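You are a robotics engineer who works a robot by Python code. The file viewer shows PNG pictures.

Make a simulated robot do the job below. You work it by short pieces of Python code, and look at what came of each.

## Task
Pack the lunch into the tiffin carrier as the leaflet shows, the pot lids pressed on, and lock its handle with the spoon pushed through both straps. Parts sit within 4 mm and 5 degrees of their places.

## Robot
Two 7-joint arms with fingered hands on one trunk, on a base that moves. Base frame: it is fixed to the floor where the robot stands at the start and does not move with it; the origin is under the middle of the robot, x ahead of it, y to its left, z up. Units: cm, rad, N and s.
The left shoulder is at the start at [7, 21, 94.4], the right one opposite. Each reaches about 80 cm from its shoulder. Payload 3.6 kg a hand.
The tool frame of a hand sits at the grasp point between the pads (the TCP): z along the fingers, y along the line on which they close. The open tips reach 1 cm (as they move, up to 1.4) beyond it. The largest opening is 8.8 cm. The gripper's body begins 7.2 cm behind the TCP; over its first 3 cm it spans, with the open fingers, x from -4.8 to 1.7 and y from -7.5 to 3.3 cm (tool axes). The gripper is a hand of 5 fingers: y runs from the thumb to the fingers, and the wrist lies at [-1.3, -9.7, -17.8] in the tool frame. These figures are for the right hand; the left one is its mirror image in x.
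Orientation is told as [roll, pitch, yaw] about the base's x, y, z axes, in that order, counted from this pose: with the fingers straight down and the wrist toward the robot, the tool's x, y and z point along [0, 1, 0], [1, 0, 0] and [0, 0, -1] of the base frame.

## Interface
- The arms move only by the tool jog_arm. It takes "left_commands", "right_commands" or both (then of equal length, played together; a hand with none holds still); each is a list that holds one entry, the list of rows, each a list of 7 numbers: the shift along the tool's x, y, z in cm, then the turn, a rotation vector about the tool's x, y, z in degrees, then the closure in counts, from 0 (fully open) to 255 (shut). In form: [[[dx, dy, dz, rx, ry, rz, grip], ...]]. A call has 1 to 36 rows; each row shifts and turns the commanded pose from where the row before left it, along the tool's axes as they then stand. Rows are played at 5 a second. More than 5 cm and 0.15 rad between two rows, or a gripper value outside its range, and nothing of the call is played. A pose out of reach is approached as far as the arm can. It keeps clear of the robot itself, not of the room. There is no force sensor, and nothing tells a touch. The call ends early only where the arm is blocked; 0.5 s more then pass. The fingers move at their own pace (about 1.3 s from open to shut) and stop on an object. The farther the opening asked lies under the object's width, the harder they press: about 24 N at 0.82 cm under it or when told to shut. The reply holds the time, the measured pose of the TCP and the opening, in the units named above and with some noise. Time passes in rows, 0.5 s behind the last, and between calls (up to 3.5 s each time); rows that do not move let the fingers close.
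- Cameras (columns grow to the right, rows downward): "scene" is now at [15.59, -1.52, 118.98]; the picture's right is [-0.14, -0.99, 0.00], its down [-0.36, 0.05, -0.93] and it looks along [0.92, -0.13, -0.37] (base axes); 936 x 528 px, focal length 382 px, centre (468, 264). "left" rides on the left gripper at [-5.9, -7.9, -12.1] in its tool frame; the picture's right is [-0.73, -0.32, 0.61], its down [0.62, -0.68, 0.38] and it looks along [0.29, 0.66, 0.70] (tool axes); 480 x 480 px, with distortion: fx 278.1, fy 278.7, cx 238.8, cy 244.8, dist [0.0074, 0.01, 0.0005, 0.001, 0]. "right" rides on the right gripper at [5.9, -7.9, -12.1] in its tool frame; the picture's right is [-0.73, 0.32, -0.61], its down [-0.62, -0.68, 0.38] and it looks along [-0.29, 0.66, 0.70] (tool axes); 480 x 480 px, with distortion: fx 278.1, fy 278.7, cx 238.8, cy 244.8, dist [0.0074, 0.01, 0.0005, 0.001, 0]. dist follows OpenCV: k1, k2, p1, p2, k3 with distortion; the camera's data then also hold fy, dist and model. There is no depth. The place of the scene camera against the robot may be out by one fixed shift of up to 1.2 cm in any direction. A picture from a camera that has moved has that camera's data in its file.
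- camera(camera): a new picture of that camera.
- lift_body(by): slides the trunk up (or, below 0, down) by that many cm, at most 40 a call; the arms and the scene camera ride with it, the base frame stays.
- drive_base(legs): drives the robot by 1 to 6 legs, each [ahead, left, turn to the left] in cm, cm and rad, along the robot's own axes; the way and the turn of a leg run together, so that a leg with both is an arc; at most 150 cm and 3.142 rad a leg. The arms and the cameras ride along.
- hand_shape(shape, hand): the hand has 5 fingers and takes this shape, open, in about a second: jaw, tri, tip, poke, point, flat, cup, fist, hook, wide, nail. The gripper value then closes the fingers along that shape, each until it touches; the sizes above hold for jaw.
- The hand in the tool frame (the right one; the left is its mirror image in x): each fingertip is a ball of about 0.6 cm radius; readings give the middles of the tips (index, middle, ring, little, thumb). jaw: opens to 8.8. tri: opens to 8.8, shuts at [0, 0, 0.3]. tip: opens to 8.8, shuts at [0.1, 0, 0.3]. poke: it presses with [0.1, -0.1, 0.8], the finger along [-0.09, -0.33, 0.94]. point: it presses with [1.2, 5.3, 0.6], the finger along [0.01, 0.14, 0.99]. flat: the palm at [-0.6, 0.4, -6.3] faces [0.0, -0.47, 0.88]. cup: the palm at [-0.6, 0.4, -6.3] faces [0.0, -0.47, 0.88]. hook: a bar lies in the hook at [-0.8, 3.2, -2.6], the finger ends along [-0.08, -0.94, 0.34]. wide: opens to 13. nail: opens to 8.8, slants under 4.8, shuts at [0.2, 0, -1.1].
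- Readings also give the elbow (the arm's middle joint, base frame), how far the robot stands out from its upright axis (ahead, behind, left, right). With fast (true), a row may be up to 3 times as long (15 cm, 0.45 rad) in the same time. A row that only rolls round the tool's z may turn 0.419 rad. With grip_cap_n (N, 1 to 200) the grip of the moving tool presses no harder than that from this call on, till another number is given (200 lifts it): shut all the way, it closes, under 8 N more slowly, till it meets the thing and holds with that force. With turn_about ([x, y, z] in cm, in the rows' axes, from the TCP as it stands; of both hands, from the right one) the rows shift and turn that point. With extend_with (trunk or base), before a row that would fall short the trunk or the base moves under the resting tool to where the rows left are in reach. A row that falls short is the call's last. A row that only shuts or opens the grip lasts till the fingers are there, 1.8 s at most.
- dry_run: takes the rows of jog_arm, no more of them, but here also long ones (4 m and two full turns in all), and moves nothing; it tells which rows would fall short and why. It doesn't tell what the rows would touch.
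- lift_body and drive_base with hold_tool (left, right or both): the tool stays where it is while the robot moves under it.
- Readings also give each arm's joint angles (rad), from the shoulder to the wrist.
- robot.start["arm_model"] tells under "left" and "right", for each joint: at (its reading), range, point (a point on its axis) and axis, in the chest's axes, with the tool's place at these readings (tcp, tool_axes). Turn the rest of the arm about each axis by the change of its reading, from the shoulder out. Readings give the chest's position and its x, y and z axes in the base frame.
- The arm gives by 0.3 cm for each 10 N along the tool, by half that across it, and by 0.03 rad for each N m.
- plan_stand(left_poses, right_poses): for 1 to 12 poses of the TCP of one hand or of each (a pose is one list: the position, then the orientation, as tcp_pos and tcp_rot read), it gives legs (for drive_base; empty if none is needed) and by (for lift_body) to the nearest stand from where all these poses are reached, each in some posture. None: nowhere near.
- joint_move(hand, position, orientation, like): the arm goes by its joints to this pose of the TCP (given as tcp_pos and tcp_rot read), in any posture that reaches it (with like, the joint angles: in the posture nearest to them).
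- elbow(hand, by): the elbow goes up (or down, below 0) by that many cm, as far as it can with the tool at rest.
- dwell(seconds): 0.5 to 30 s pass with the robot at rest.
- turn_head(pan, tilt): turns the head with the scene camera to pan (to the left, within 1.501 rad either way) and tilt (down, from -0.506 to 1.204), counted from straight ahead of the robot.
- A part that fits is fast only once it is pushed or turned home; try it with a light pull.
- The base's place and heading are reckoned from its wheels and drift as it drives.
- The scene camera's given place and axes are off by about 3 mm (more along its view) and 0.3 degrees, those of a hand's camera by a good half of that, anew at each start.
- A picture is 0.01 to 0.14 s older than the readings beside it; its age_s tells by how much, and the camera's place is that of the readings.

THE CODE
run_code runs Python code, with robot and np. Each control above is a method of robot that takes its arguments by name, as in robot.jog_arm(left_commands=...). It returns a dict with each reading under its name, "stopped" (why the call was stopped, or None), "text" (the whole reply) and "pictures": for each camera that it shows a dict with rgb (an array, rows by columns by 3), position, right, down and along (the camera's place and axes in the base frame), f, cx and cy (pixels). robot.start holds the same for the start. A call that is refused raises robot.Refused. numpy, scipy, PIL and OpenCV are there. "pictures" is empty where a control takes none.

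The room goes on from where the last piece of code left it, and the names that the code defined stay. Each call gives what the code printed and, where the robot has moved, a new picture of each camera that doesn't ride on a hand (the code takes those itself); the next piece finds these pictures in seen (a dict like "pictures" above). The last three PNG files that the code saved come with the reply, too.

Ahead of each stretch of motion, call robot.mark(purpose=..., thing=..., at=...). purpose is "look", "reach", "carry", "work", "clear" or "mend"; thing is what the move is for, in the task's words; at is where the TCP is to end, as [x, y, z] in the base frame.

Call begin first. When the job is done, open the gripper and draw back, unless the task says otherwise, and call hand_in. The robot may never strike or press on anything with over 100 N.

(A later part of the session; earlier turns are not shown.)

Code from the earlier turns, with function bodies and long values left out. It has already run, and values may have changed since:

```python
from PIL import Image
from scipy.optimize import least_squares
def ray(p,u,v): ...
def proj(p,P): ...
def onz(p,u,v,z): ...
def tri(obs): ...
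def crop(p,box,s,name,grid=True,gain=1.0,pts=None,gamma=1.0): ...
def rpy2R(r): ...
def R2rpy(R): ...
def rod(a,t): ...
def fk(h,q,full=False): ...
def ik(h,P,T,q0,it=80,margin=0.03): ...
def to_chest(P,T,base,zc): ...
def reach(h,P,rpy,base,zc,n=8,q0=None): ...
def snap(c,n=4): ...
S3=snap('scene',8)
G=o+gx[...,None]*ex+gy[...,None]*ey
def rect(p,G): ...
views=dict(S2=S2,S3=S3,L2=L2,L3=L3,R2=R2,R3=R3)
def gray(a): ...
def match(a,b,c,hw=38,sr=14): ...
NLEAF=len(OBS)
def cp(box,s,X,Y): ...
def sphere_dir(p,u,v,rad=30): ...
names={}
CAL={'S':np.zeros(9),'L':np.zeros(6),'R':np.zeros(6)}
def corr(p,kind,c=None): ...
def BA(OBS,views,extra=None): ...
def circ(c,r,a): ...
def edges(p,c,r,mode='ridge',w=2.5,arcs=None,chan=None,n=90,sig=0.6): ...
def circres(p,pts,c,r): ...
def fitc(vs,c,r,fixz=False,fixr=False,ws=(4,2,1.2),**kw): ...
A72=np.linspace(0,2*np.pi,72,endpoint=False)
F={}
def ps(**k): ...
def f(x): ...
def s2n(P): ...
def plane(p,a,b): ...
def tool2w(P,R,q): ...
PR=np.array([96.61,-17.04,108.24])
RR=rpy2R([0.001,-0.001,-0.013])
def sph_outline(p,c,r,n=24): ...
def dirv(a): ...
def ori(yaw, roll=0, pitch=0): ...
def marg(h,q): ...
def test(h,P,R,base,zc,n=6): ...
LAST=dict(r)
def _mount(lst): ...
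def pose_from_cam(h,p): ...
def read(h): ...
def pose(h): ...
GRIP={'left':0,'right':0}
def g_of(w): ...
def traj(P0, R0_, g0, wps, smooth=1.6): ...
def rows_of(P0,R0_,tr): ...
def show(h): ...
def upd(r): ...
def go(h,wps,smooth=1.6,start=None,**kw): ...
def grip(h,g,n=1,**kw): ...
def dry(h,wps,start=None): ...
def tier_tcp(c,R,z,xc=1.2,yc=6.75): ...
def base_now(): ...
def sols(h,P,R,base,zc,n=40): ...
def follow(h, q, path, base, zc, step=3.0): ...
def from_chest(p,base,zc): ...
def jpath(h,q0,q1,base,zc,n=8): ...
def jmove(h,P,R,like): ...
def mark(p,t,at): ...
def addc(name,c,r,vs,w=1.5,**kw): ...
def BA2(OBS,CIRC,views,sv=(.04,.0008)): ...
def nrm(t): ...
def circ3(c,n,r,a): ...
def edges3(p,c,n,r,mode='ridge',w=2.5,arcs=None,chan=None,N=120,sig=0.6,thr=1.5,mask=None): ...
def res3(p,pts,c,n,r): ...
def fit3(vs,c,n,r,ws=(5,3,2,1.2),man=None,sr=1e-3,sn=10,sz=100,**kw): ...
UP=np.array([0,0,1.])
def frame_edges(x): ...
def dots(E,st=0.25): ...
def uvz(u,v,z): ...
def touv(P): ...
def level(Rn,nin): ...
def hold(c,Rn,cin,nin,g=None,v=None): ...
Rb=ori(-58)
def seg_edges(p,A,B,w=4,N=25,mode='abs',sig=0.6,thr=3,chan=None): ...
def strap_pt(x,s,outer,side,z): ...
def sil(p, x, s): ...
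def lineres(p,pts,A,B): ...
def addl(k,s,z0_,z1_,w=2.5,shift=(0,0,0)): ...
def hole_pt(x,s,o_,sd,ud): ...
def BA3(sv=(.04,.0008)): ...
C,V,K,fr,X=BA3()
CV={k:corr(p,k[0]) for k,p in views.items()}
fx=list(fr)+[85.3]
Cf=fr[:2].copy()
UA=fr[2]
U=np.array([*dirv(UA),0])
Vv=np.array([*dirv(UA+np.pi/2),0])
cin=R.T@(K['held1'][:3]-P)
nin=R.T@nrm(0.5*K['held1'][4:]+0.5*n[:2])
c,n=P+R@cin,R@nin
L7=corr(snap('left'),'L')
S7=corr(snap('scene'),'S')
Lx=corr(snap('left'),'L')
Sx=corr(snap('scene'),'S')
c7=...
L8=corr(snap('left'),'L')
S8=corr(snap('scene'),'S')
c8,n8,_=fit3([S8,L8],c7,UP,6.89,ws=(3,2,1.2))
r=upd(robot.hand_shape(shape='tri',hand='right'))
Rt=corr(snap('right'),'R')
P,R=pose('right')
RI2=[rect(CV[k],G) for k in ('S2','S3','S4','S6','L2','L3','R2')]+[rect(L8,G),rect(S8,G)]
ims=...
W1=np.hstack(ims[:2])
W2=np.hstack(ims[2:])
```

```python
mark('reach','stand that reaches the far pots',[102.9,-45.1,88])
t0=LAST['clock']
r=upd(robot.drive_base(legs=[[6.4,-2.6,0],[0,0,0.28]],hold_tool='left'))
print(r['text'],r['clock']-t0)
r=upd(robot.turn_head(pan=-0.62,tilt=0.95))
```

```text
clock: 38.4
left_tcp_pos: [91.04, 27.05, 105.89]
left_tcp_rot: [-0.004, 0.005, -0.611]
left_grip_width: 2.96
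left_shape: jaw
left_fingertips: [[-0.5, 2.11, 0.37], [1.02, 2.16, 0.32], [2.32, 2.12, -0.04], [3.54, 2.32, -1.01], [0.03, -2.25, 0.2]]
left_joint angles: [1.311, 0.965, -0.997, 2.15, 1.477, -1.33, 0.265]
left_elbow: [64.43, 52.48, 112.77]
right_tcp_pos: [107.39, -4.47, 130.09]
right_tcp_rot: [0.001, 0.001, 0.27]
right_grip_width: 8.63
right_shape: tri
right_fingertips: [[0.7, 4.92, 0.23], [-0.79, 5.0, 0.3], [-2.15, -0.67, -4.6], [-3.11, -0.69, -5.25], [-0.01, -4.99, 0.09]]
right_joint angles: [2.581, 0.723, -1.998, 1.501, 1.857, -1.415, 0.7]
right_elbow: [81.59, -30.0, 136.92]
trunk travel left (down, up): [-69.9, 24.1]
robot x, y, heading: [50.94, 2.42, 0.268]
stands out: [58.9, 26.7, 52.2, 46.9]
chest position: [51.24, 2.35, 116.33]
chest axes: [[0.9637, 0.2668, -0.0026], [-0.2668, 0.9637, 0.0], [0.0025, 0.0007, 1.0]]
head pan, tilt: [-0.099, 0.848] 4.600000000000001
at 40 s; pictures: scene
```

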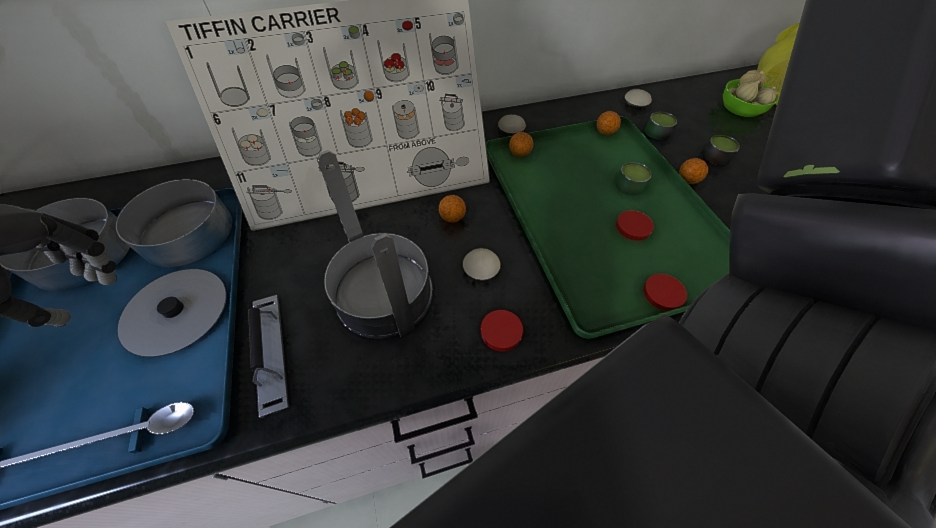

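```python
def look(c,n=4):
    p=snap(c,n)
    if c=='scene': p['heading']=LAST['robot x, y, heading'][2]
    return corr(p,c[0].upper())
# refit all food with the final calibration
gc=dict(chan=[0,0,1]);rc=dict(mode='fall',chan=[1,0,0])
M={}
for n_,vs,kw in (('l3',['S3','S4'],dict(fixz=True,**rc)),('c1',['S2','S3','R2'],gc),('c2',['S2','S3','R3'],gc),('c3',['S3','R2','R3'],gc),('i1',['S2','S3','R2','R3'],dict(mode='fall')),('i2',['S2','S3','R3'],dict(mode='fall')),('i3',['S2','S3'],dict(mode='fall'))):
    c0=F[n_][0]+[0.15,-0.25,-0.35]
    q=fitc([CV[k] for k in vs],c0,F[n_][1],ws=(2,1.2),**kw);M[n_]=q[0];print(n_,q)
for n_ in('t2','t3','lid','l1','l2'):M[n_]=K[n_][:3].copy()
for n_,i in names.items():M[n_]=X[i].copy()
M['o5']=onz(CV['S3'],*sphere_dir(S3,895,284,35)[0],87.5)
M['tier1']=c8.copy();M['frame']=np.array([*Cf,85.9])
LEAF=X[:NLEAF].copy()
RAD=dict(t2=6.87,t3=6.89,tier1=6.89,tier2=6.89,tier3=6.89,lid=7.02,l1=2.9,l2=2.92,l3=2.92)
KW=dict(lid=rc,l1=rc,l2=rc,l3=rc)
def register(cv_pairs,sph_pairs=(),x0=(0,0,0.)):
    b=np.array([*Cf,0]);x=np.array(x0,float)
    tf=lambda P,x:(P-b)@rod([0,0,1],x[2]).T+b+[x[0],x[1],0]
    so=[(p,n,np.array(sphere_dir(p,*proj(p,tf(M[n],x))[0],35)[0])) for p,n in sph_pairs]
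    for w in (5,3,1.5,1.2):
        E=[(p,n,edges3(p,tf(M[n],x),UP,RAD[n],w=w,**KW.get(n,{}))) for p,n in cv_pairs]
        def f(x): return np.concatenate([res3(p,e,tf(M[n],x),UP,RAD[n]) for p,n,e in E if len(e)]+[4*(proj(p,tf(M[n],x))[0]-q) for p,n,q in so])
        s=least_squares(f,x,loss='cauchy',f_scale=.7 if w<2 else 2);x=s.x
    print('shift',x[:2],'turn',np.degrees(x[2]),[(n,round(float(np.median(abs(res3(p,e,tf(M[n],x),UP,RAD[n])))),2)) for p,n,e in E],[(n,np.round(proj(p,tf(M[n],x))[0]-q,1)) for p,n,q in so])
    return x
def apply(x):
    global Cf,UA,U,Vv,fx
    b=np.array([*Cf,0])
    for n in M:M[n]=(M[n]-b)@rod([0,0,1],x[2]).T+b+[x[0],x[1],0]
    Cf=Cf+x[:2];UA+=x[2];U=np.array([*dirv(UA),0]);Vv=np.array([*dirv(UA+np.pi/2),0]);fx[:3]=[*Cf,UA]
S9=look('scene');L9=look('left');R9=look('right')
xs=register([(S9,n) for n in('t3','lid','tier1','l1','l2','l3')],[(S9,n) for n in('o1','o2','o3','o4')])
xl=register([(L9,n) for n in('lid','tier1')],[(L9,'o1')])
crop(R9,(0,0,480,480),2,'a.png',gain=1.3)
```

```text
l3 (array([ 81.21, -36.44,  86.74]), np.float64(2.921), 0.11, [90, 90])
c1 (array([103.03, -45.2 ,  88.82]), np.float64(2.531), 0.25, [89, 90, 46])
c2 (array([114.81, -59.81,  88.58]), np.float64(2.471), 0.23, [88, 82, 77])
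c3 (array([104.27, -66.02,  88.72]), np.float64(2.475), 0.4, [82, 80, 63])
i1 (array([ 95.03, -12.64,  86.4 ]), np.float64(2.924), 0.27, [66, 90, 57, 90])
i2 (array([126.08, -31.33,  86.58]), np.float64(2.961), 0.24, [46, 83, 90])
i3 (array([125.47, -61.87,  86.52]), np.float64(2.897), 0.1, [67, 64])
shift [ 0.01 -0.05] turn -0.014596654803431268 [('t3', 0.1), ('lid', 0.1), ('tier1', 0.1), ('l1', 0.1), ('l2', 0.1), ('l3', 0.1)] [('o1', array([-0.2,  0.3])), ('o2', array([0. , 0.3])), ('o3', array([-0.1, -0. ])), ('o4', array([ 0. , -0.4]))]
shift [ 0.11 -0.09] turn -0.002423425643952425 [('lid', 0.1), ('tier1', 0.1)] [('o1', array([0.4, 0.8]))]
at 40 s; pictures: a.png
```

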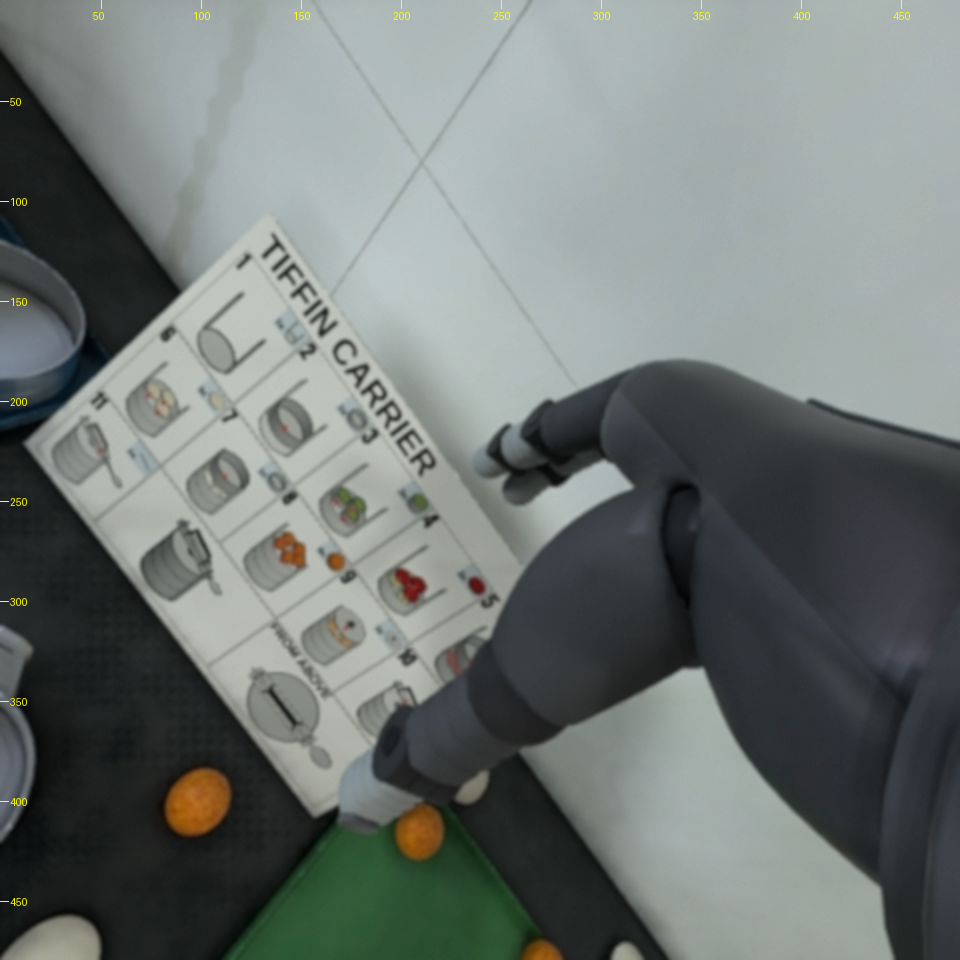

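```python
apply(np.array([0.05,-0.07,0]))
Rp=ori(5,-8)
wps=[([104,-30,112],ori(10,-4),None,4.5),(M['c1']+[0,0,7],Rp,g_of(7.2),3.5)]
print(dry('right',wps))
mark('reach','first chutney pot',M['c1']+[0,0,-1])
go('right',wps)
print(LAST['right_fingertips'])
S10=look('scene');R10=look('right');L10=look('left')
P,R=pose('right');tp=tool2w(P,R,LAST['right_fingertips'])
u0,v0=proj(S10,P)[0].astype(int)
crop(S10,(u0-70,v0-90,u0+150,v0+70),7,'a.png',gain=2.2,pts=np.vstack([sph_outline(S10,c,.6) for c in tp]))
crop(R10,(0,0,480,480),2.5,'b.png',gain=1.4,pts=proj(R10,circ3(M['c1'],UP,2.52,A72[::2])))
```

```text
right hand would fall short: row 1, 2 (row 1: joint 1, 6 at its end (1 is at the shoulder); short by 6.8 cm and 0.035 rad; another posture of the arm reaches the last pose; with extend_with the robot looks for a place from which the rows are in reach)
right fingertips at the last pose, as now bent (base frame): [[107.8, -44.2, 95.6], [108.0, -45.6, 95.7], [102.5, -46.7, 100.8], [102.5, -47.7, 101.5], [98.0, -45.7, 95.8]]
rows 15 err [ 1.77 21.14 20.29] [4.97 0.79 6.05]
right t 42.5 P [104.85 -24.13 116.11] rpy [-2.97  0.08 11.06] w 8.63 q [2.922, 1.407, -2.436, 1.977, 1.529, -1.422, 0.564] stop None
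[[0.7, 4.92, 0.23], [-0.79, 5.0, 0.3], [-2.15, -0.67, -4.6], [-3.11, -0.69, -5.25], [-0.01, -4.99, 0.09]]
at 43 s; pictures: scene, a.png, b.png
```

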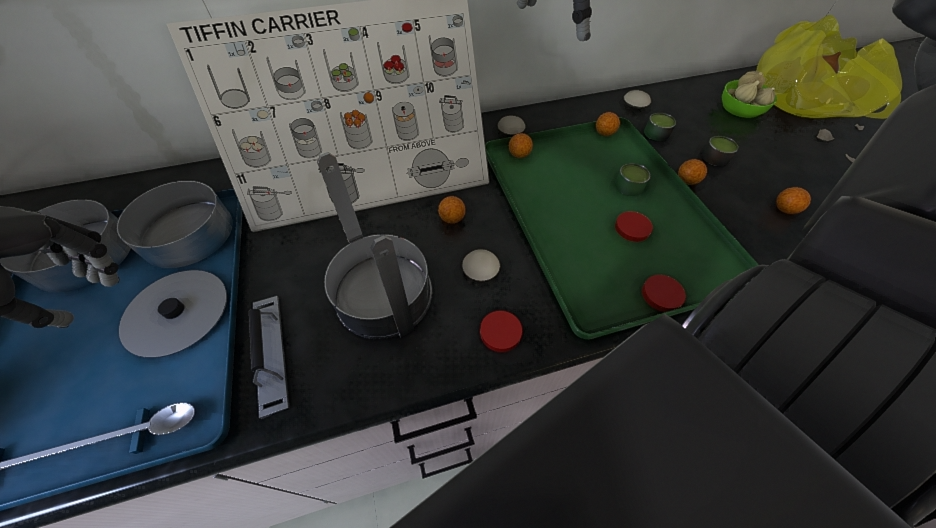

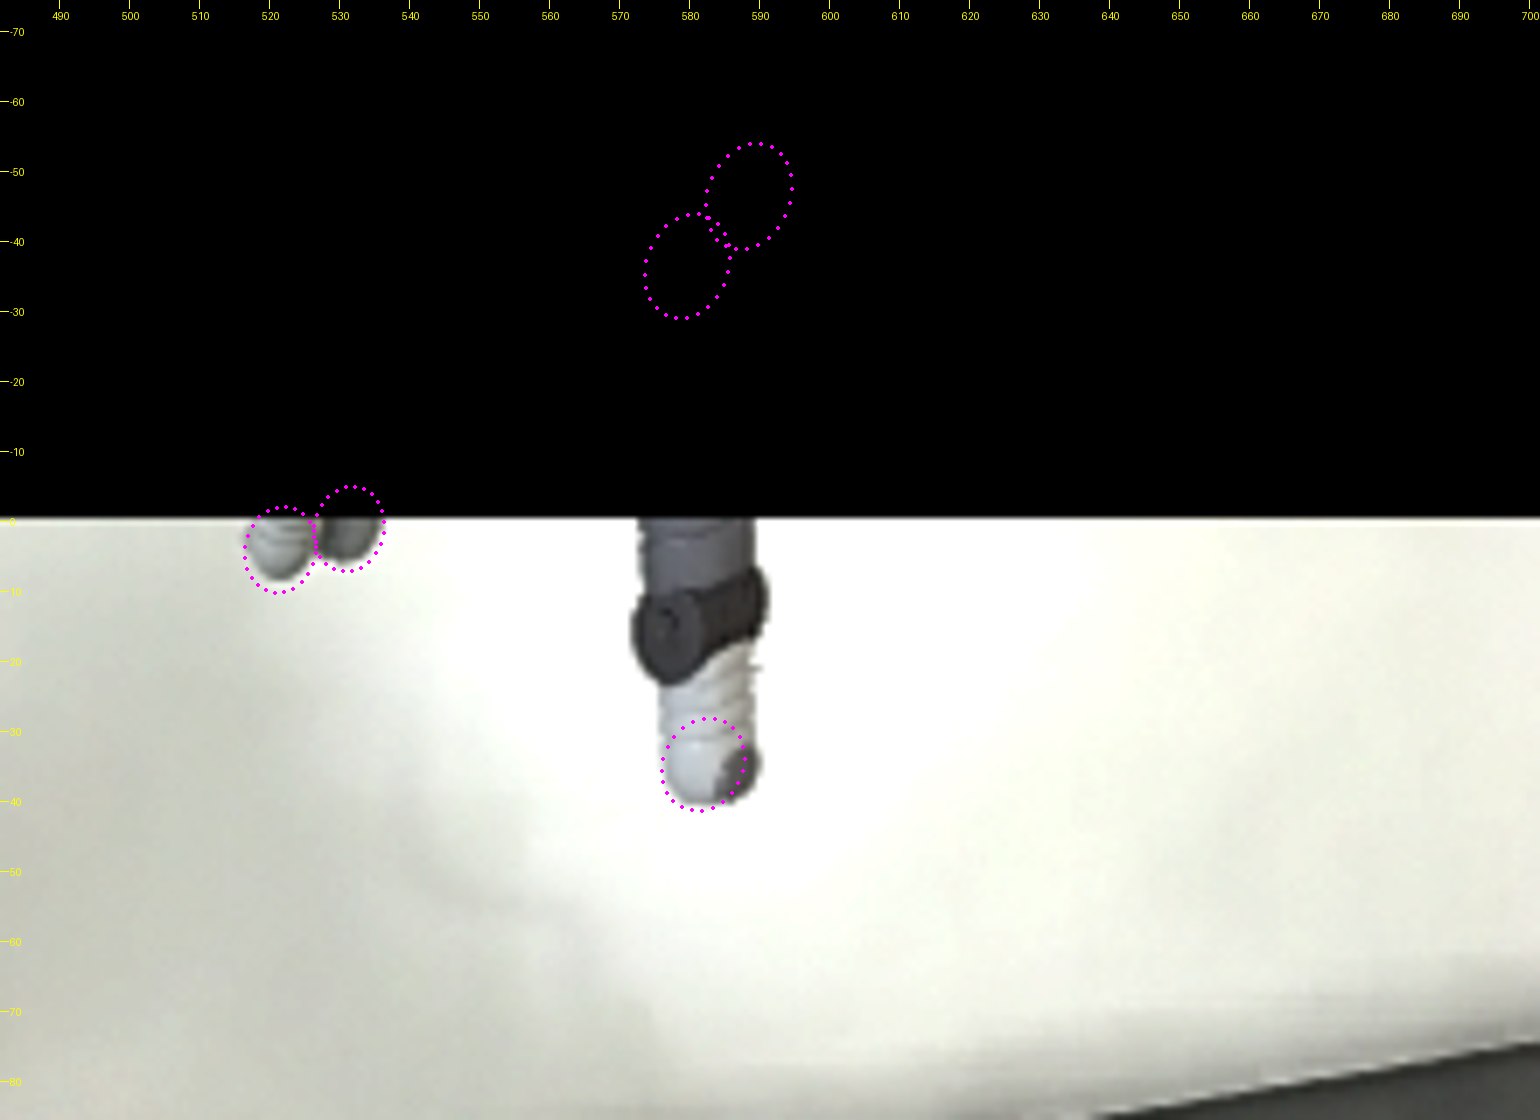

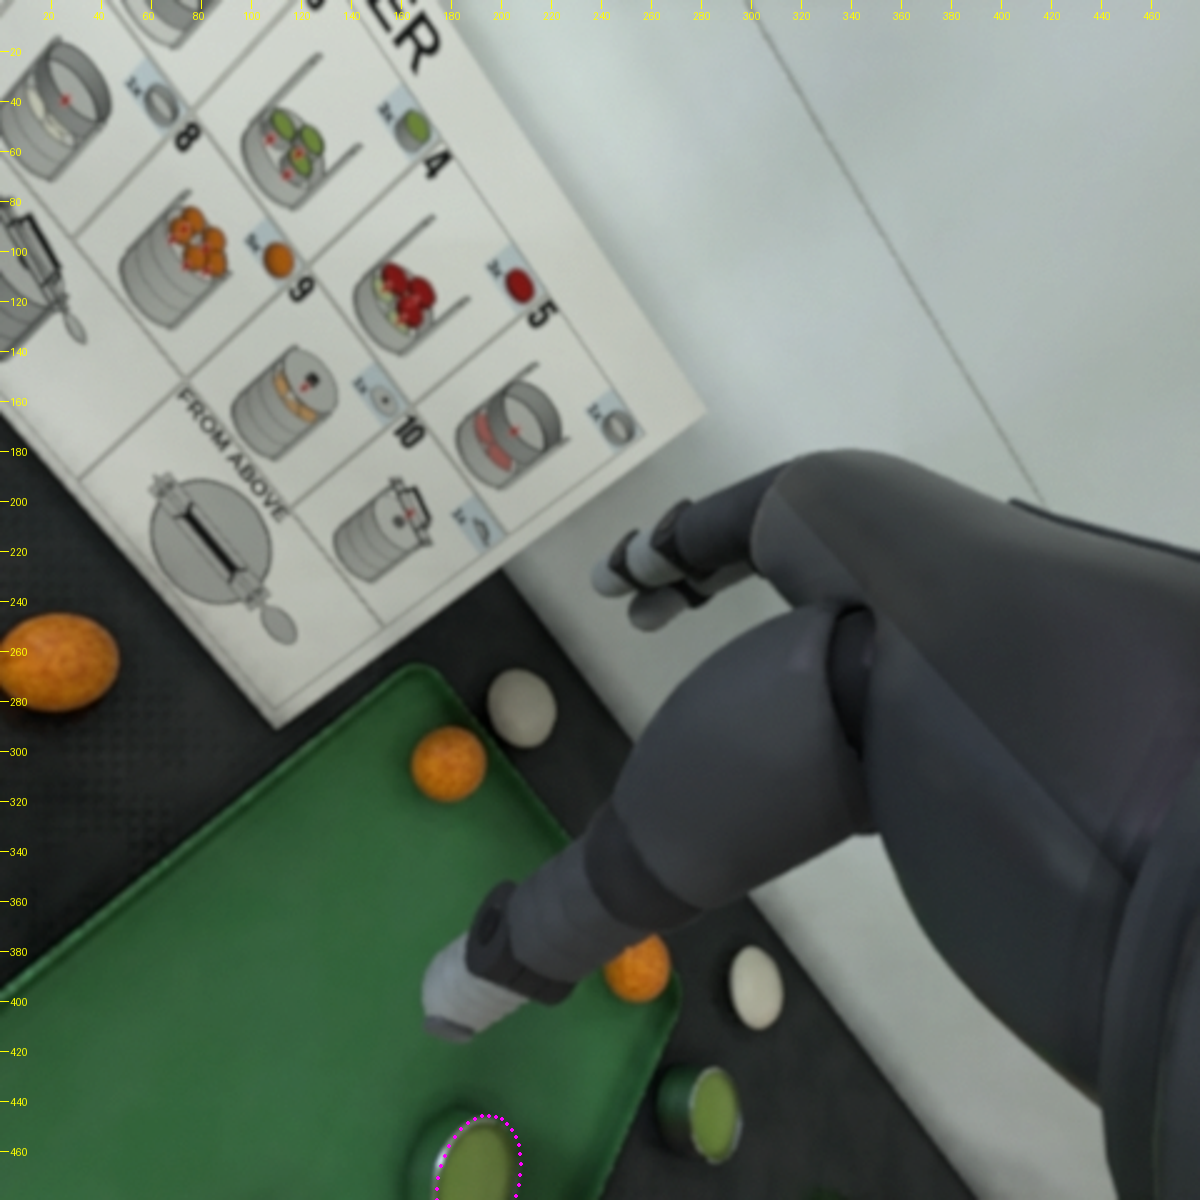

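```python
GRIP['right']=0
_go=go
def go(h,wps,smooth=1.6,start=None,force=False,**kw):
    P0,R0_=start or pose(h)
    tr=traj(P0,R0_,GRIP[h],wps,smooth)
    if len(tr)>36: tr=tr[1::2]+[tr[-1]]
    t=robot.dry_run(**{h+'_commands':[rows_of(P0,R0_,tr)]})['text']
    if 'every row is in reach' not in t and not force: raise RuntimeError(t)
    return _go(h,wps,smooth,(P0,R0_),**kw)
base,zc=base_now();print(base,zc)
PP={k:uvz(*p,88.3) for k,p in dict(P1=(0,-3.55),P2=(3.07,1.78),P3=(-3.07,1.78)).items()}
def mkpath(c,yp,roll,Pk,yk):
    return [(c+[0,0,7],ori(yp,roll)),(c+[0,0,-.5],ori(yp,roll)),(c+[0,0,8],ori(yp,roll)),(uvz(0,-16,97),ori(yk,roll)),(Pk+[0,0,8],ori(yk,roll)),(Pk,ori(yk,roll))]
paths=[mkpath(M['c1'],0,-15,PP['P2'],125),mkpath(M['c1'],0,0,PP['P3'],83),mkpath(M['c1'],0,0,PP['P1'],33)]
for q in sorted(sols('right',M['c1']+[0,0,7],ori(0,-8),base,zc,50),key=lambda q:q[0]):
    print(q,fk('right',q,True)[2][3],[follow('right',q,p,base,zc)[:2] for p in paths])
```

```text
(np.float64(51.26), np.float64(2.3), 0.268) 116.55
[-1.12  1.2   1.18  1.83  1.17 -1.03  0.2 ] [ -0.38 -50.63  -4.68] [(np.float64(0.81), np.float64(0.03)), (np.float64(0.02), np.float64(0.03)), (np.float64(0.02), np.float64(0.03))]
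[-1.12  1.2   1.18  1.83 -1.97  1.04 -2.94] [ -0.39 -50.62  -4.71] [(np.float64(12.52), np.float64(0.03)), (np.float64(7.19), np.float64(0.03)), (np.float64(0.56), np.float64(0.03))]
[-1.11  1.2   1.17  1.83  1.16 -1.04  0.2 ] [ -0.37 -50.61  -4.8 ] [(np.float64(0.81), np.float64(0.03)), (np.float64(0.02), np.float64(0.03)), (np.float64(0.02), np.float64(0.03))]
[-1.06  1.19  1.14  1.83  1.15 -1.06  0.19] [ -0.31 -50.52  -5.4 ] [(np.float64(0.81), np.float64(0.03)), (np.float64(0.02), np.float64(0.03)), (np.float64(0.01), np.float64(0.03))]
[-0.98  1.18  1.1   1.83 -2.01  1.09 -2.97] [ -0.21 -50.37  -6.29] [(np.float64(12.52), np.float64(0.03)), (np.float64(7.19), np.float64(0.03)), (np.float64(0.56), np.float64(0.03))]
[-0.95  1.17  1.08  1.83 -2.01  1.1  -2.97] [ -0.14 -50.31  -6.63] [(np.float64(12.52), np.float64(0.03)), (np.float64(7.19), np.float64(0.03)), (np.float64(0.56), np.float64(0.03))]
[-0.78  1.13  0.99  1.83  1.09 -1.18  0.13] [  0.32 -49.83  -8.81] [(np.float64(0.81), np.float64(0.03)), (np.float64(0.02), np.float64(0.03)), (np.float64(0.01), np.float64(0.03))]
[-0.72  1.11  0.96  1.83  1.07 -1.21  0.11] [  0.57 -49.61  -9.68] [(np.float64(0.81), np.float64(0.03)), (np.float64(0.02), np.float64(0.03)), (np.float64(0.01), np.float64(0.03))]
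[-0.7   1.11  0.95  1.83  1.06 -1.22  0.1 ] [  0.66 -49.53  -9.96] [(np.float64(0.81), np.float64(0.03)), (np.float64(0.02), np.float64(0.03)), (np.float64(0.01), np.float64(0.03))]
[-0.56  1.06  0.9   1.83  1.02 -1.29  0.06] [  1.41 -48.89 -11.99] [(np.float64(0.81), np.float64(0.03)), (np.float64(0.01), np.float64(0.03)), (np.float64(0.02), np.float64(0.03))]
[-0.45  1.01  0.86  1.83  0.97 -1.35  0.02] [  2.24 -48.23 -13.72] [(np.float64(0.81), np.float64(0.03)), (np.float64(0.02), np.float64(0.03)), (np.float64(0.02), np.float64(0.03))]
[-0.44  2.5  -0.86  1.83  1.63  0.31  0.79] [ 18.34 -41.16  20.3 ] [(np.float64(0.02), np.float64(0.03)), (np.float64(1.41), np.float64(0.03)), (np.float64(0.02), np.float64(0.03))]
[-0.41  2.48 -0.85  1.83  1.62  0.28  0.78] [ 17.63 -41.6   20.26] [(np.float64(0.02), np.float64(0.03)), (np.float64(1.41), np.float64(0.03)), (np.float64(0.02), np.float64(0.03))]
[-0.41  0.99  0.85  1.83  0.95 -1.38 -0.  ] [  2.68 -47.89 -14.5 ] [(np.float64(0.81), np.float64(0.03)), (np.float64(0.02), np.float64(0.03)), (np.float64(0.02), np.float64(0.03))]
[-0.4   0.99  0.85  1.83  0.95 -1.38 -0.  ] [  2.69 -47.88 -14.53] [(np.float64(0.81), np.float64(0.03)), (np.float64(0.02), np.float64(0.03)), (np.float64(0.02), np.float64(0.03))]
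[-0.34  2.43 -0.84  1.83 -1.58 -0.2  -2.36] [ 15.88 -42.67  20.  ] [(np.float64(3.4), np.float64(0.03)), (np.float64(1.69), np.float64(0.03)), (np.float64(0.02), np.float64(0.03))]
[-0.2   2.34 -0.82  1.83  1.34  0.05  0.9 ] [ 12.63 -44.59  19.01] [(np.float64(0.79), np.float64(0.03)), (np.float64(1.41), np.float64(0.03)), (np.float64(0.01), np.float64(0.03))]
[-0.16  2.31 -0.82  1.83  0.68  0.02  1.53] [ 11.75 -45.1   18.61] [(np.float64(0.79), np.float64(0.03)), (np.float64(1.41), np.float64(0.03)), (np.float64(0.01), np.float64(0.08))]
[-0.16  2.31 -0.82  1.83  0.58  0.02  1.63] [ 11.7  -45.13  18.59] [(np.float64(0.79), np.float64(0.03)), (np.float64(1.41), np.float64(0.03)), (np.float64(0.01), np.float64(0.04))]
[-0.16  2.31 -0.82  1.83 -2.59 -0.02 -1.48] [ 11.69 -45.14  18.58] [(np.float64(3.4), np.float64(0.03)), (np.float64(1.69), np.float64(0.03)), (np.float64(0.01), np.float64(0.06))]
[-0.15  2.31 -0.82  1.83  0.39  0.02  1.82] [ 11.62 -45.18  18.55] [(np.float64(0.79), np.float64(0.03)), (np.float64(1.41), np.float64(0.03)), (np.float64(0.01), np.float64(0.03))]
[-0.15  2.31 -0.82  1.83 -2.83 -0.02 -1.25] [ 11.59 -45.2   18.54] [(np.float64(3.4), np.float64(0.03)), (np.float64(1.69), np.float64(0.03)), (np.float64(0.01), np.float64(0.07))]
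[-0.14  2.3  -0.82  1.83  2.8  -0.02 -0.61] [ 11.37 -45.32  18.43] [(np.float64(0.01), np.float64(0.03)), (np.float64(0.02), np.float64(0.03)), (np.float64(5.35), np.float64(0.03))]
[-0.14  2.3  -0.82  1.83  2.83 -0.02 -0.63] [ 11.37 -45.32  18.43] [(np.float64(0.01), np.float64(0.03)), (np.float64(0.02), np.float64(0.03)), (np.float64(5.35), np.float64(0.03))]
[-0.13  2.29 -0.82  1.83 -0.74  0.02  2.93] [ 11.19 -45.43  18.33] [(np.float64(0.01), np.float64(0.03)), (np.float64(1.41), np.float64(0.03)), (np.float64(0.02), np.float64(0.03))]
[-0.13  2.29 -0.82  1.83 -0.78  0.02  2.97] [ 11.17 -45.44  18.33] [(np.float64(0.01), np.float64(0.03)), (np.float64(1.41), np.float64(0.03)), (np.float64(0.02), np.float64(0.03))]
[-0.12  2.29 -0.82  1.83  2.08 -0.03  0.1 ] [ 10.92 -45.58  18.19] [(np.float64(0.02), np.float64(0.06)), (np.float64(0.01), np.float64(0.13)), (np.float64(5.35), np.float64(0.03))]
[-0.11  2.28 -0.82  1.83 -1.23  0.04 -2.88] [ 10.7  -45.71  18.07] [(np.float64(3.4), np.float64(0.03)), (np.float64(4.62), np.float64(0.03)), (np.float64(0.07), np.float64(0.03))]
[-0.09  2.27 -0.82  1.83 -1.28  0.06 -2.84] [ 10.37 -45.89  17.88] [(np.float64(3.4), np.float64(0.03)), (np.float64(4.62), np.float64(0.03)), (np.float64(0.07), np.float64(0.03))]
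[-0.03  2.23 -0.82  1.83  1.65 -0.11  0.47] [  9.2  -46.55  17.13] [(np.float64(0.79), np.float64(0.03)), (np.float64(0.02), np.float64(0.16)), (np.float64(0.02), np.float64(0.03))]
[ 0.67  1.97 -1.08  1.83  1.39 -0.56  0.4 ] [  1.94 -50.3    8.35] [(np.float64(0.02), np.float64(0.1)), (np.float64(0.01), np.float64(0.25)), (np.float64(0.02), np.float64(0.03))]
[ 0.79  1.95 -1.15  1.83  1.37 -0.61  0.38] [  1.39 -50.54   7.09] [(np.float64(0.01), np.float64(0.12)), (np.float64(0.01), np.float64(0.25)), (np.float64(0.01), np.float64(0.03))]
[ 1.39  1.9  -1.55  1.83  1.27 -0.82  0.3 ] [ -0.18 -51.02   1.34] [(np.float64(0.01), np.float64(0.2)), (np.float64(0.0), np.float64(0.25)), (np.float64(0.0), np.float64(0.11))]
[ 1.67  0.15  1.73  1.83 -0.95 -1.38 -1.88] [ 36.61 -28.33   2.62] [(np.float64(9.48), np.float64(0.03)), (np.float64(9.69), np.float64(0.03)), (np.float64(8.05), np.float64(0.03))]
[1.67 0.15 1.74 1.83 2.19 1.38 1.26] [ 36.6  -28.33   2.72] [(np.float64(9.4), np.float64(0.03)), (np.float64(9.7), np.float64(0.03)), (np.float64(8.06), np.float64(0.03))]
[ 1.81  1.91 -1.83  1.83  1.21 -0.96  0.24] [ -0.47 -50.87  -2.54] [(np.float64(0.01), np.float64(0.25)), (np.float64(0.01), np.float64(0.25)), (np.float64(0.01), np.float64(0.11))]
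[ 1.83  1.92 -1.84  1.83  1.2  -0.97  0.24] [ -0.47 -50.85  -2.75] [(np.float64(0.01), np.float64(0.25)), (np.float64(0.01), np.float64(0.25)), (np.float64(0.01), np.float64(0.11))]
[ 2.01  1.94 -1.95  1.83 -1.97  1.03 -2.94] [ -0.4  -50.64  -4.54] [(np.float64(3.4), np.float64(0.03)), (np.float64(4.62), np.float64(0.03)), (np.float64(0.07), np.float64(0.03))]
[ 2.19  1.97 -2.06  1.83 -2.01  1.1  -2.97] [ -0.14 -50.31  -6.64] [(np.float64(3.4), np.float64(0.03)), (np.float64(4.62), np.float64(0.03)), (np.float64(0.07), np.float64(0.03))]
[2.23 0.34 2.08 1.83 1.87 0.83 0.97] [ 29.78 -33.71  16.15] [(np.float64(9.4), np.float64(0.03)), (np.float64(9.7), np.float64(0.03)), (np.float64(8.06), np.float64(0.03))]
[ 2.42  2.03 -2.18  1.83  1.07 -1.21  0.11] [  0.57 -49.61  -9.67] [(np.float64(0.01), np.float64(0.19)), (np.float64(0.01), np.float64(0.23)), (np.float64(0.01), np.float64(0.11))]
[ 2.43  2.03 -2.19  1.83  1.07 -1.21  0.11] [  0.6  -49.58  -9.78] [(np.float64(0.01), np.float64(0.19)), (np.float64(0.01), np.float64(0.22)), (np.float64(0.01), np.float64(0.11))]
[2.94 0.8  2.32 1.83 1.3  0.06 0.95] [ 12.7  -44.55  19.04] [(np.float64(9.87), np.float64(0.03)), (np.float64(9.7), np.float64(0.03)), (np.float64(8.06), np.float64(0.03))]
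at 43 s; pictures: none, as the robot has not moved
```

```python
Rp=ori(0,-8);Ph=M['c1']+[0,0,7.5]
q1,e=ik('right',*to_chest(Ph,Rp,base,zc),np.array([1.6,1.9,-1.7,1.83,1.25,-0.9,0.27]));print(q1,e)
jpath('right',np.array(LAST['right_joint angles']),q1,base,zc,5)
jmove('right',Ph,Rp,q1)
print(LAST['right_fingertips'])
S10=look('scene');R10=look('right');L10=look('left')
P,R=pose('right');tp=tool2w(P,R,LAST['right_fingertips'])
u0,v0=proj(S10,P)[0].astype(int);bx=(u0-70,v0-90,u0+150,v0+70);print(bx)
crop(S10,bx,7,'a.png',gain=2.2,pts=np.vstack([sph_outline(S10,c,.6) for c in tp]))
crop(R10,(0,0,480,480),2.5,'b.png',gain=1.4,pts=proj(R10,circ3(M['c1'],UP,2.52,A72[::2])))
```

```text
[ 1.61  1.9  -1.68  1.83  1.25 -0.91  0.26] 0.00018170857942771448
0.0 tcp [104.62 -24.21 116.46] wrist [ 95.13 -26.42 134.26] elbow [ 74.81 -44.11 122.81]
0.2 tcp [106.62 -25.2  111.56] wrist [ 97.42 -28.69 129.3 ] elbow [ 74.93 -44.61 119.41]
0.4 tcp [107.58 -27.94 106.58] wrist [ 98.38 -31.83 124.24] elbow [ 73.53 -45.27 116.58]
0.6 tcp [107.32 -32.41 101.95] wrist [ 97.91 -35.64 119.62] elbow [ 70.95 -46.   114.84]
0.8 tcp [105.77 -38.36  98.28] wrist [ 96.12 -39.84 116.06] elbow [ 67.69 -46.63 114.58]
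1.0 tcp [103.08 -45.27  96.32] wrist [ 93.4  -44.05 114.1 ] elbow [ 64.34 -46.98 115.97]
right t 45.2 P [103.18 -45.36  96.25] rpy [-7.96 -0.07 -0.03] w 8.63 q [1.63, 1.909, -1.7, 1.836, 1.236, -0.902, 0.265] stop None
[[0.7, 4.92, 0.23], [-0.79, 5.0, 0.3], [-2.15, -0.67, -4.6], [-3.11, -0.69, -5.25], [-0.01, -4.99, 0.09]]
(np.int64(579), np.int64(48), np.int64(799), np.int64(208))
at 45 s; pictures: scene, a.png, b.png
```

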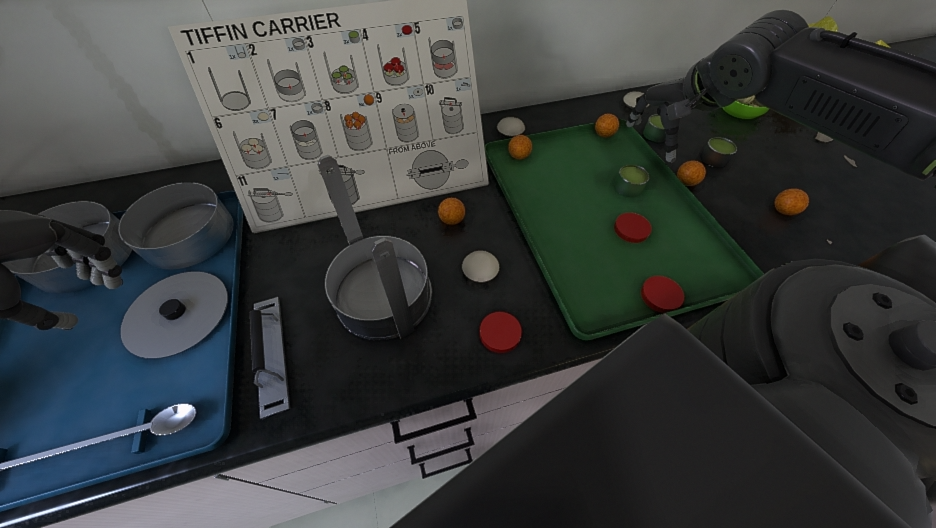

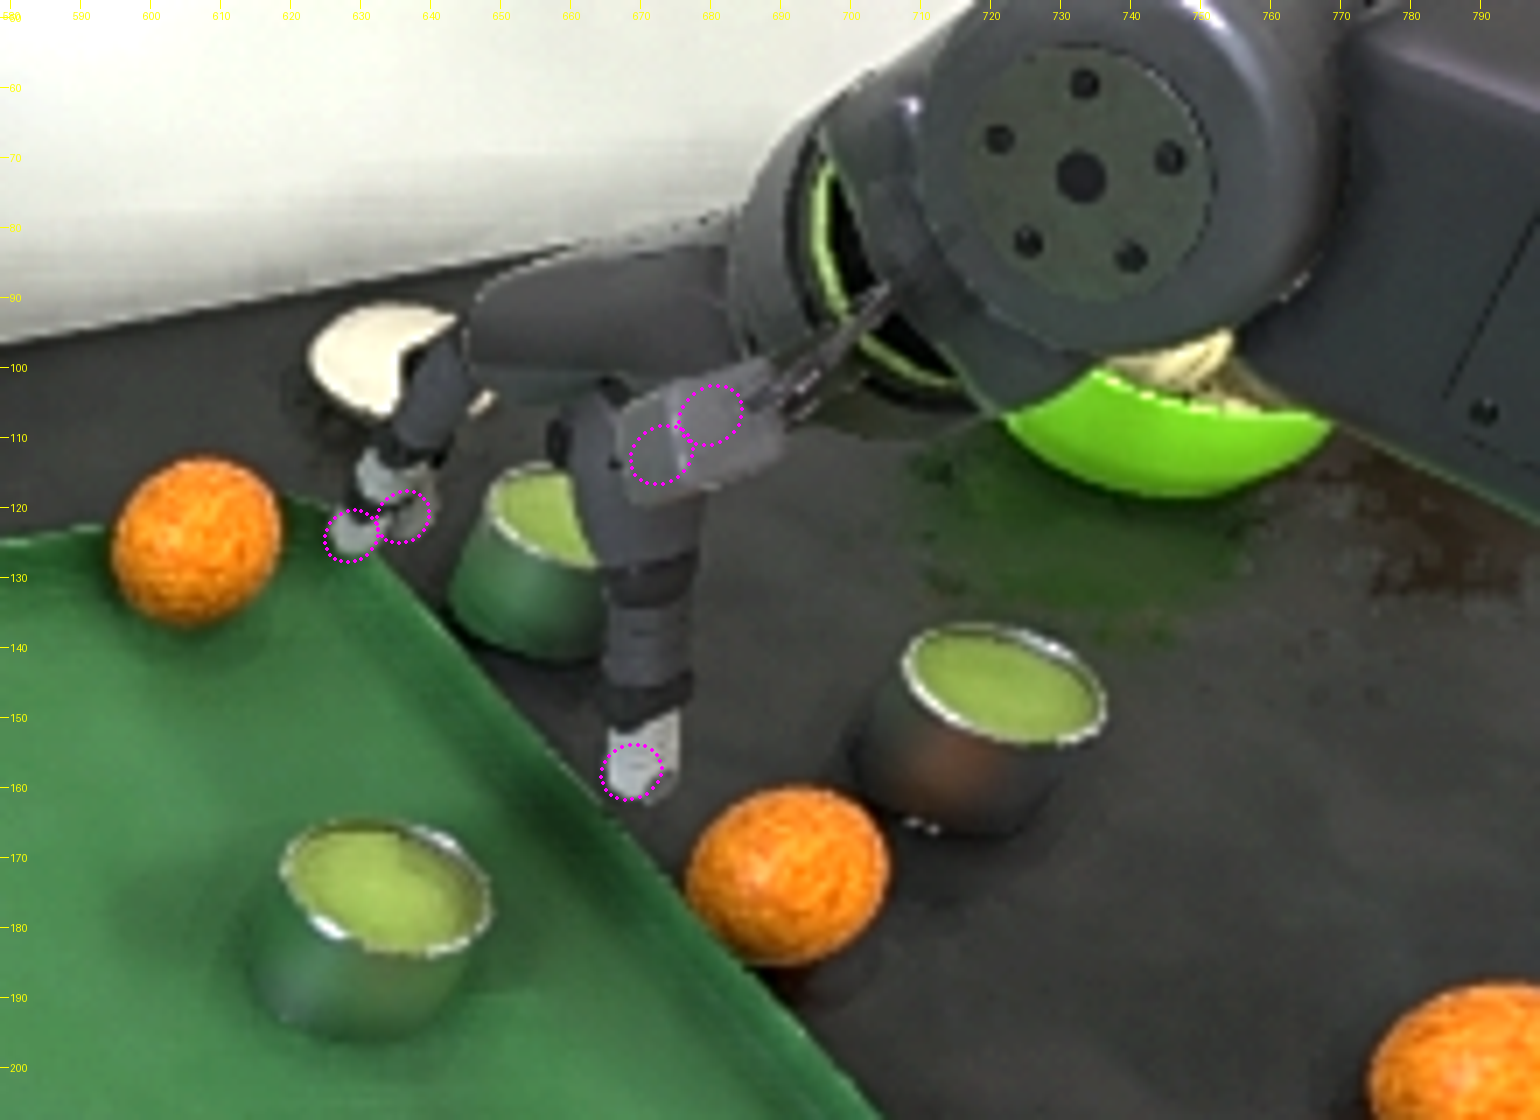

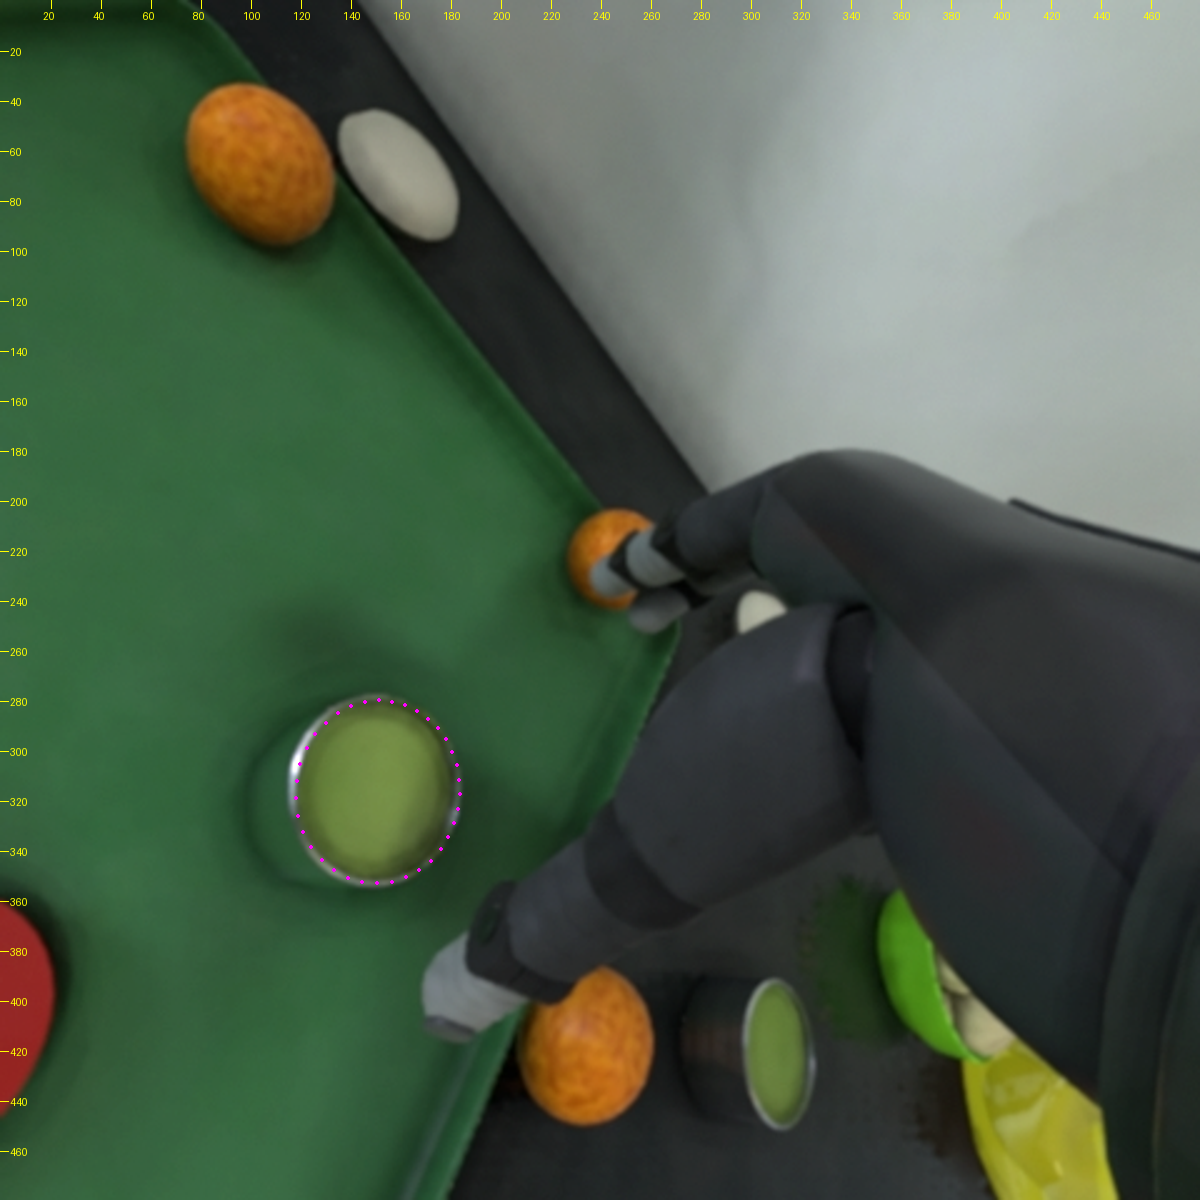

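```python
def caps(a,b,ra,rb,n=4): return [(*(np.array(a)+(np.array(b)-a)*t),ra+(rb-ra)*t) for t in np.linspace(0,1,n)]
def hand_model(w,shape='tri',left=False):
    h=w/2+0.6;S=[]
    S+=caps((0.7,h,.3),(0.75,h+.15,-1.0),.6,.72,3)+caps((0.75,h+.15,-1.0),(0.85,.65*h+1.4,-2.8),.72,.8,3)+caps((0.85,.65*h+1.4,-2.8),(0.9,2.3,-5.8),.8,.95)
    if shape!='tip': S+=caps((-.8,h,.3),(-.8,h+.5,-1.0),.6,.72,3)+caps((-.8,h+.5,-1.0),(-.8,.65*h+1.9,-2.7),.72,.8,3)+caps((-.8,.65*h+1.9,-2.7),(-.8,2.5,-5.8),.8,.9)
    else: S+=caps((-.8,2.5,-5.8),(-.8,.8,-2.5),.9,.8)+caps((-.8,.8,-2.5),(-.8,-1,-3.5),.8,.7)
    if shape=='jaw':
        S+=caps((-2.3,h,0),(-2.4,.65*h+1.6,-2.9),.6,.8)+caps((-2.4,.65*h+1.6,-2.9),(-2.5,2,-5.8),.8,.9)+caps((-3.6,h,-1.2),(-3.9,1.5,-6),.6,.9,5)
    else:
        S+=caps((-2.5,2,-5.8),(-2.4,.5,-2.75),.9,.75)+caps((-2.4,.5,-2.75),(-2.2,-1.2,-3.7),.75,.65)+caps((-3.9,1.5,-6.2),(-3.6,.3,-3.7),.9,.7)+caps((-3.6,.3,-3.7),(-3.3,-1,-4.4),.7,.6)
    S+=caps((0,-h,.15),(0,-h-.15,-1.6),.7,.88,3)+caps((0,-h-.15,-1.6),(0,-.5*h-1.6,-4),.88,.95)+caps((0,-.5*h-1.6,-4),(.1,-2.3,-6.3),1.0,1.6)
    for x in (-3.4,-2.1,-.8,.4): S+=caps((x,1.6,-6.5),(x,-3,-9.3),1.35,1.45,5)
    ax=np.array([0,.6,.8]);e1=np.array([1.,0,0]);e2=np.cross(ax,e1);W_=np.array([-1.26,-9.7,-17.8])
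    for d,r_ in ((9.3,2.2),(8,2.6),(6.5,2.8),(5,2.8),(3.5,3.2)):
        for a in np.arange(0,6.28,.4): S.append((*(W_+d*ax+r_*(np.cos(a)*e1+np.sin(a)*e2)),.9))
    S.append((*W_,5.6));S.append((6.2,-8.5,-12.9,2.0));S+=caps((5.5,-8,-12.5),(2,-6,-11.8),.8,.8)
    S=np.array(S)
    if left:S[:,0]*=-1
    return S
def overlay(p,S,P,R,box,s,name,gain=1.8):
    crop(p,box,s,name,gain=gain);from PIL import ImageDraw
    im=Image.open(name);d=ImageDraw.Draw(im)
    for c,r_ in zip(tool2w(P,R,S[:,:3]),S[:,3]):
        q=(sph_outline(p,c,r_,20)+.5-box[:2])*s;d.line([tuple(x) for x in q]+[tuple(q[0])],fill=(255,0,255))
    im.save(name)
overlay(CV['S2'],hand_model(8.8,'jaw'),PR,RR,(630,0,936,250),4,'a.png')
overlay(S8,hand_model(3,'jaw',True),*pose_from_cam('left',L8),(0,70,290,290),5,'b.png')
o_,d_=ray(S10,658,111);ot=R.T@(o_-P);dt=R.T@d_;print([ot+dt*(x-ot[0])/dt[0] for x in (-1.7,-2.4)])
crop(L10,(330,0,480,100),8,'c.png',gain=1.5)
```

```text
[array([-1.7 ,  1.89, -3.41]), array([-2.4 ,  2.58, -2.71])]
at 45 s; pictures: a.png, b.png, c.png
```

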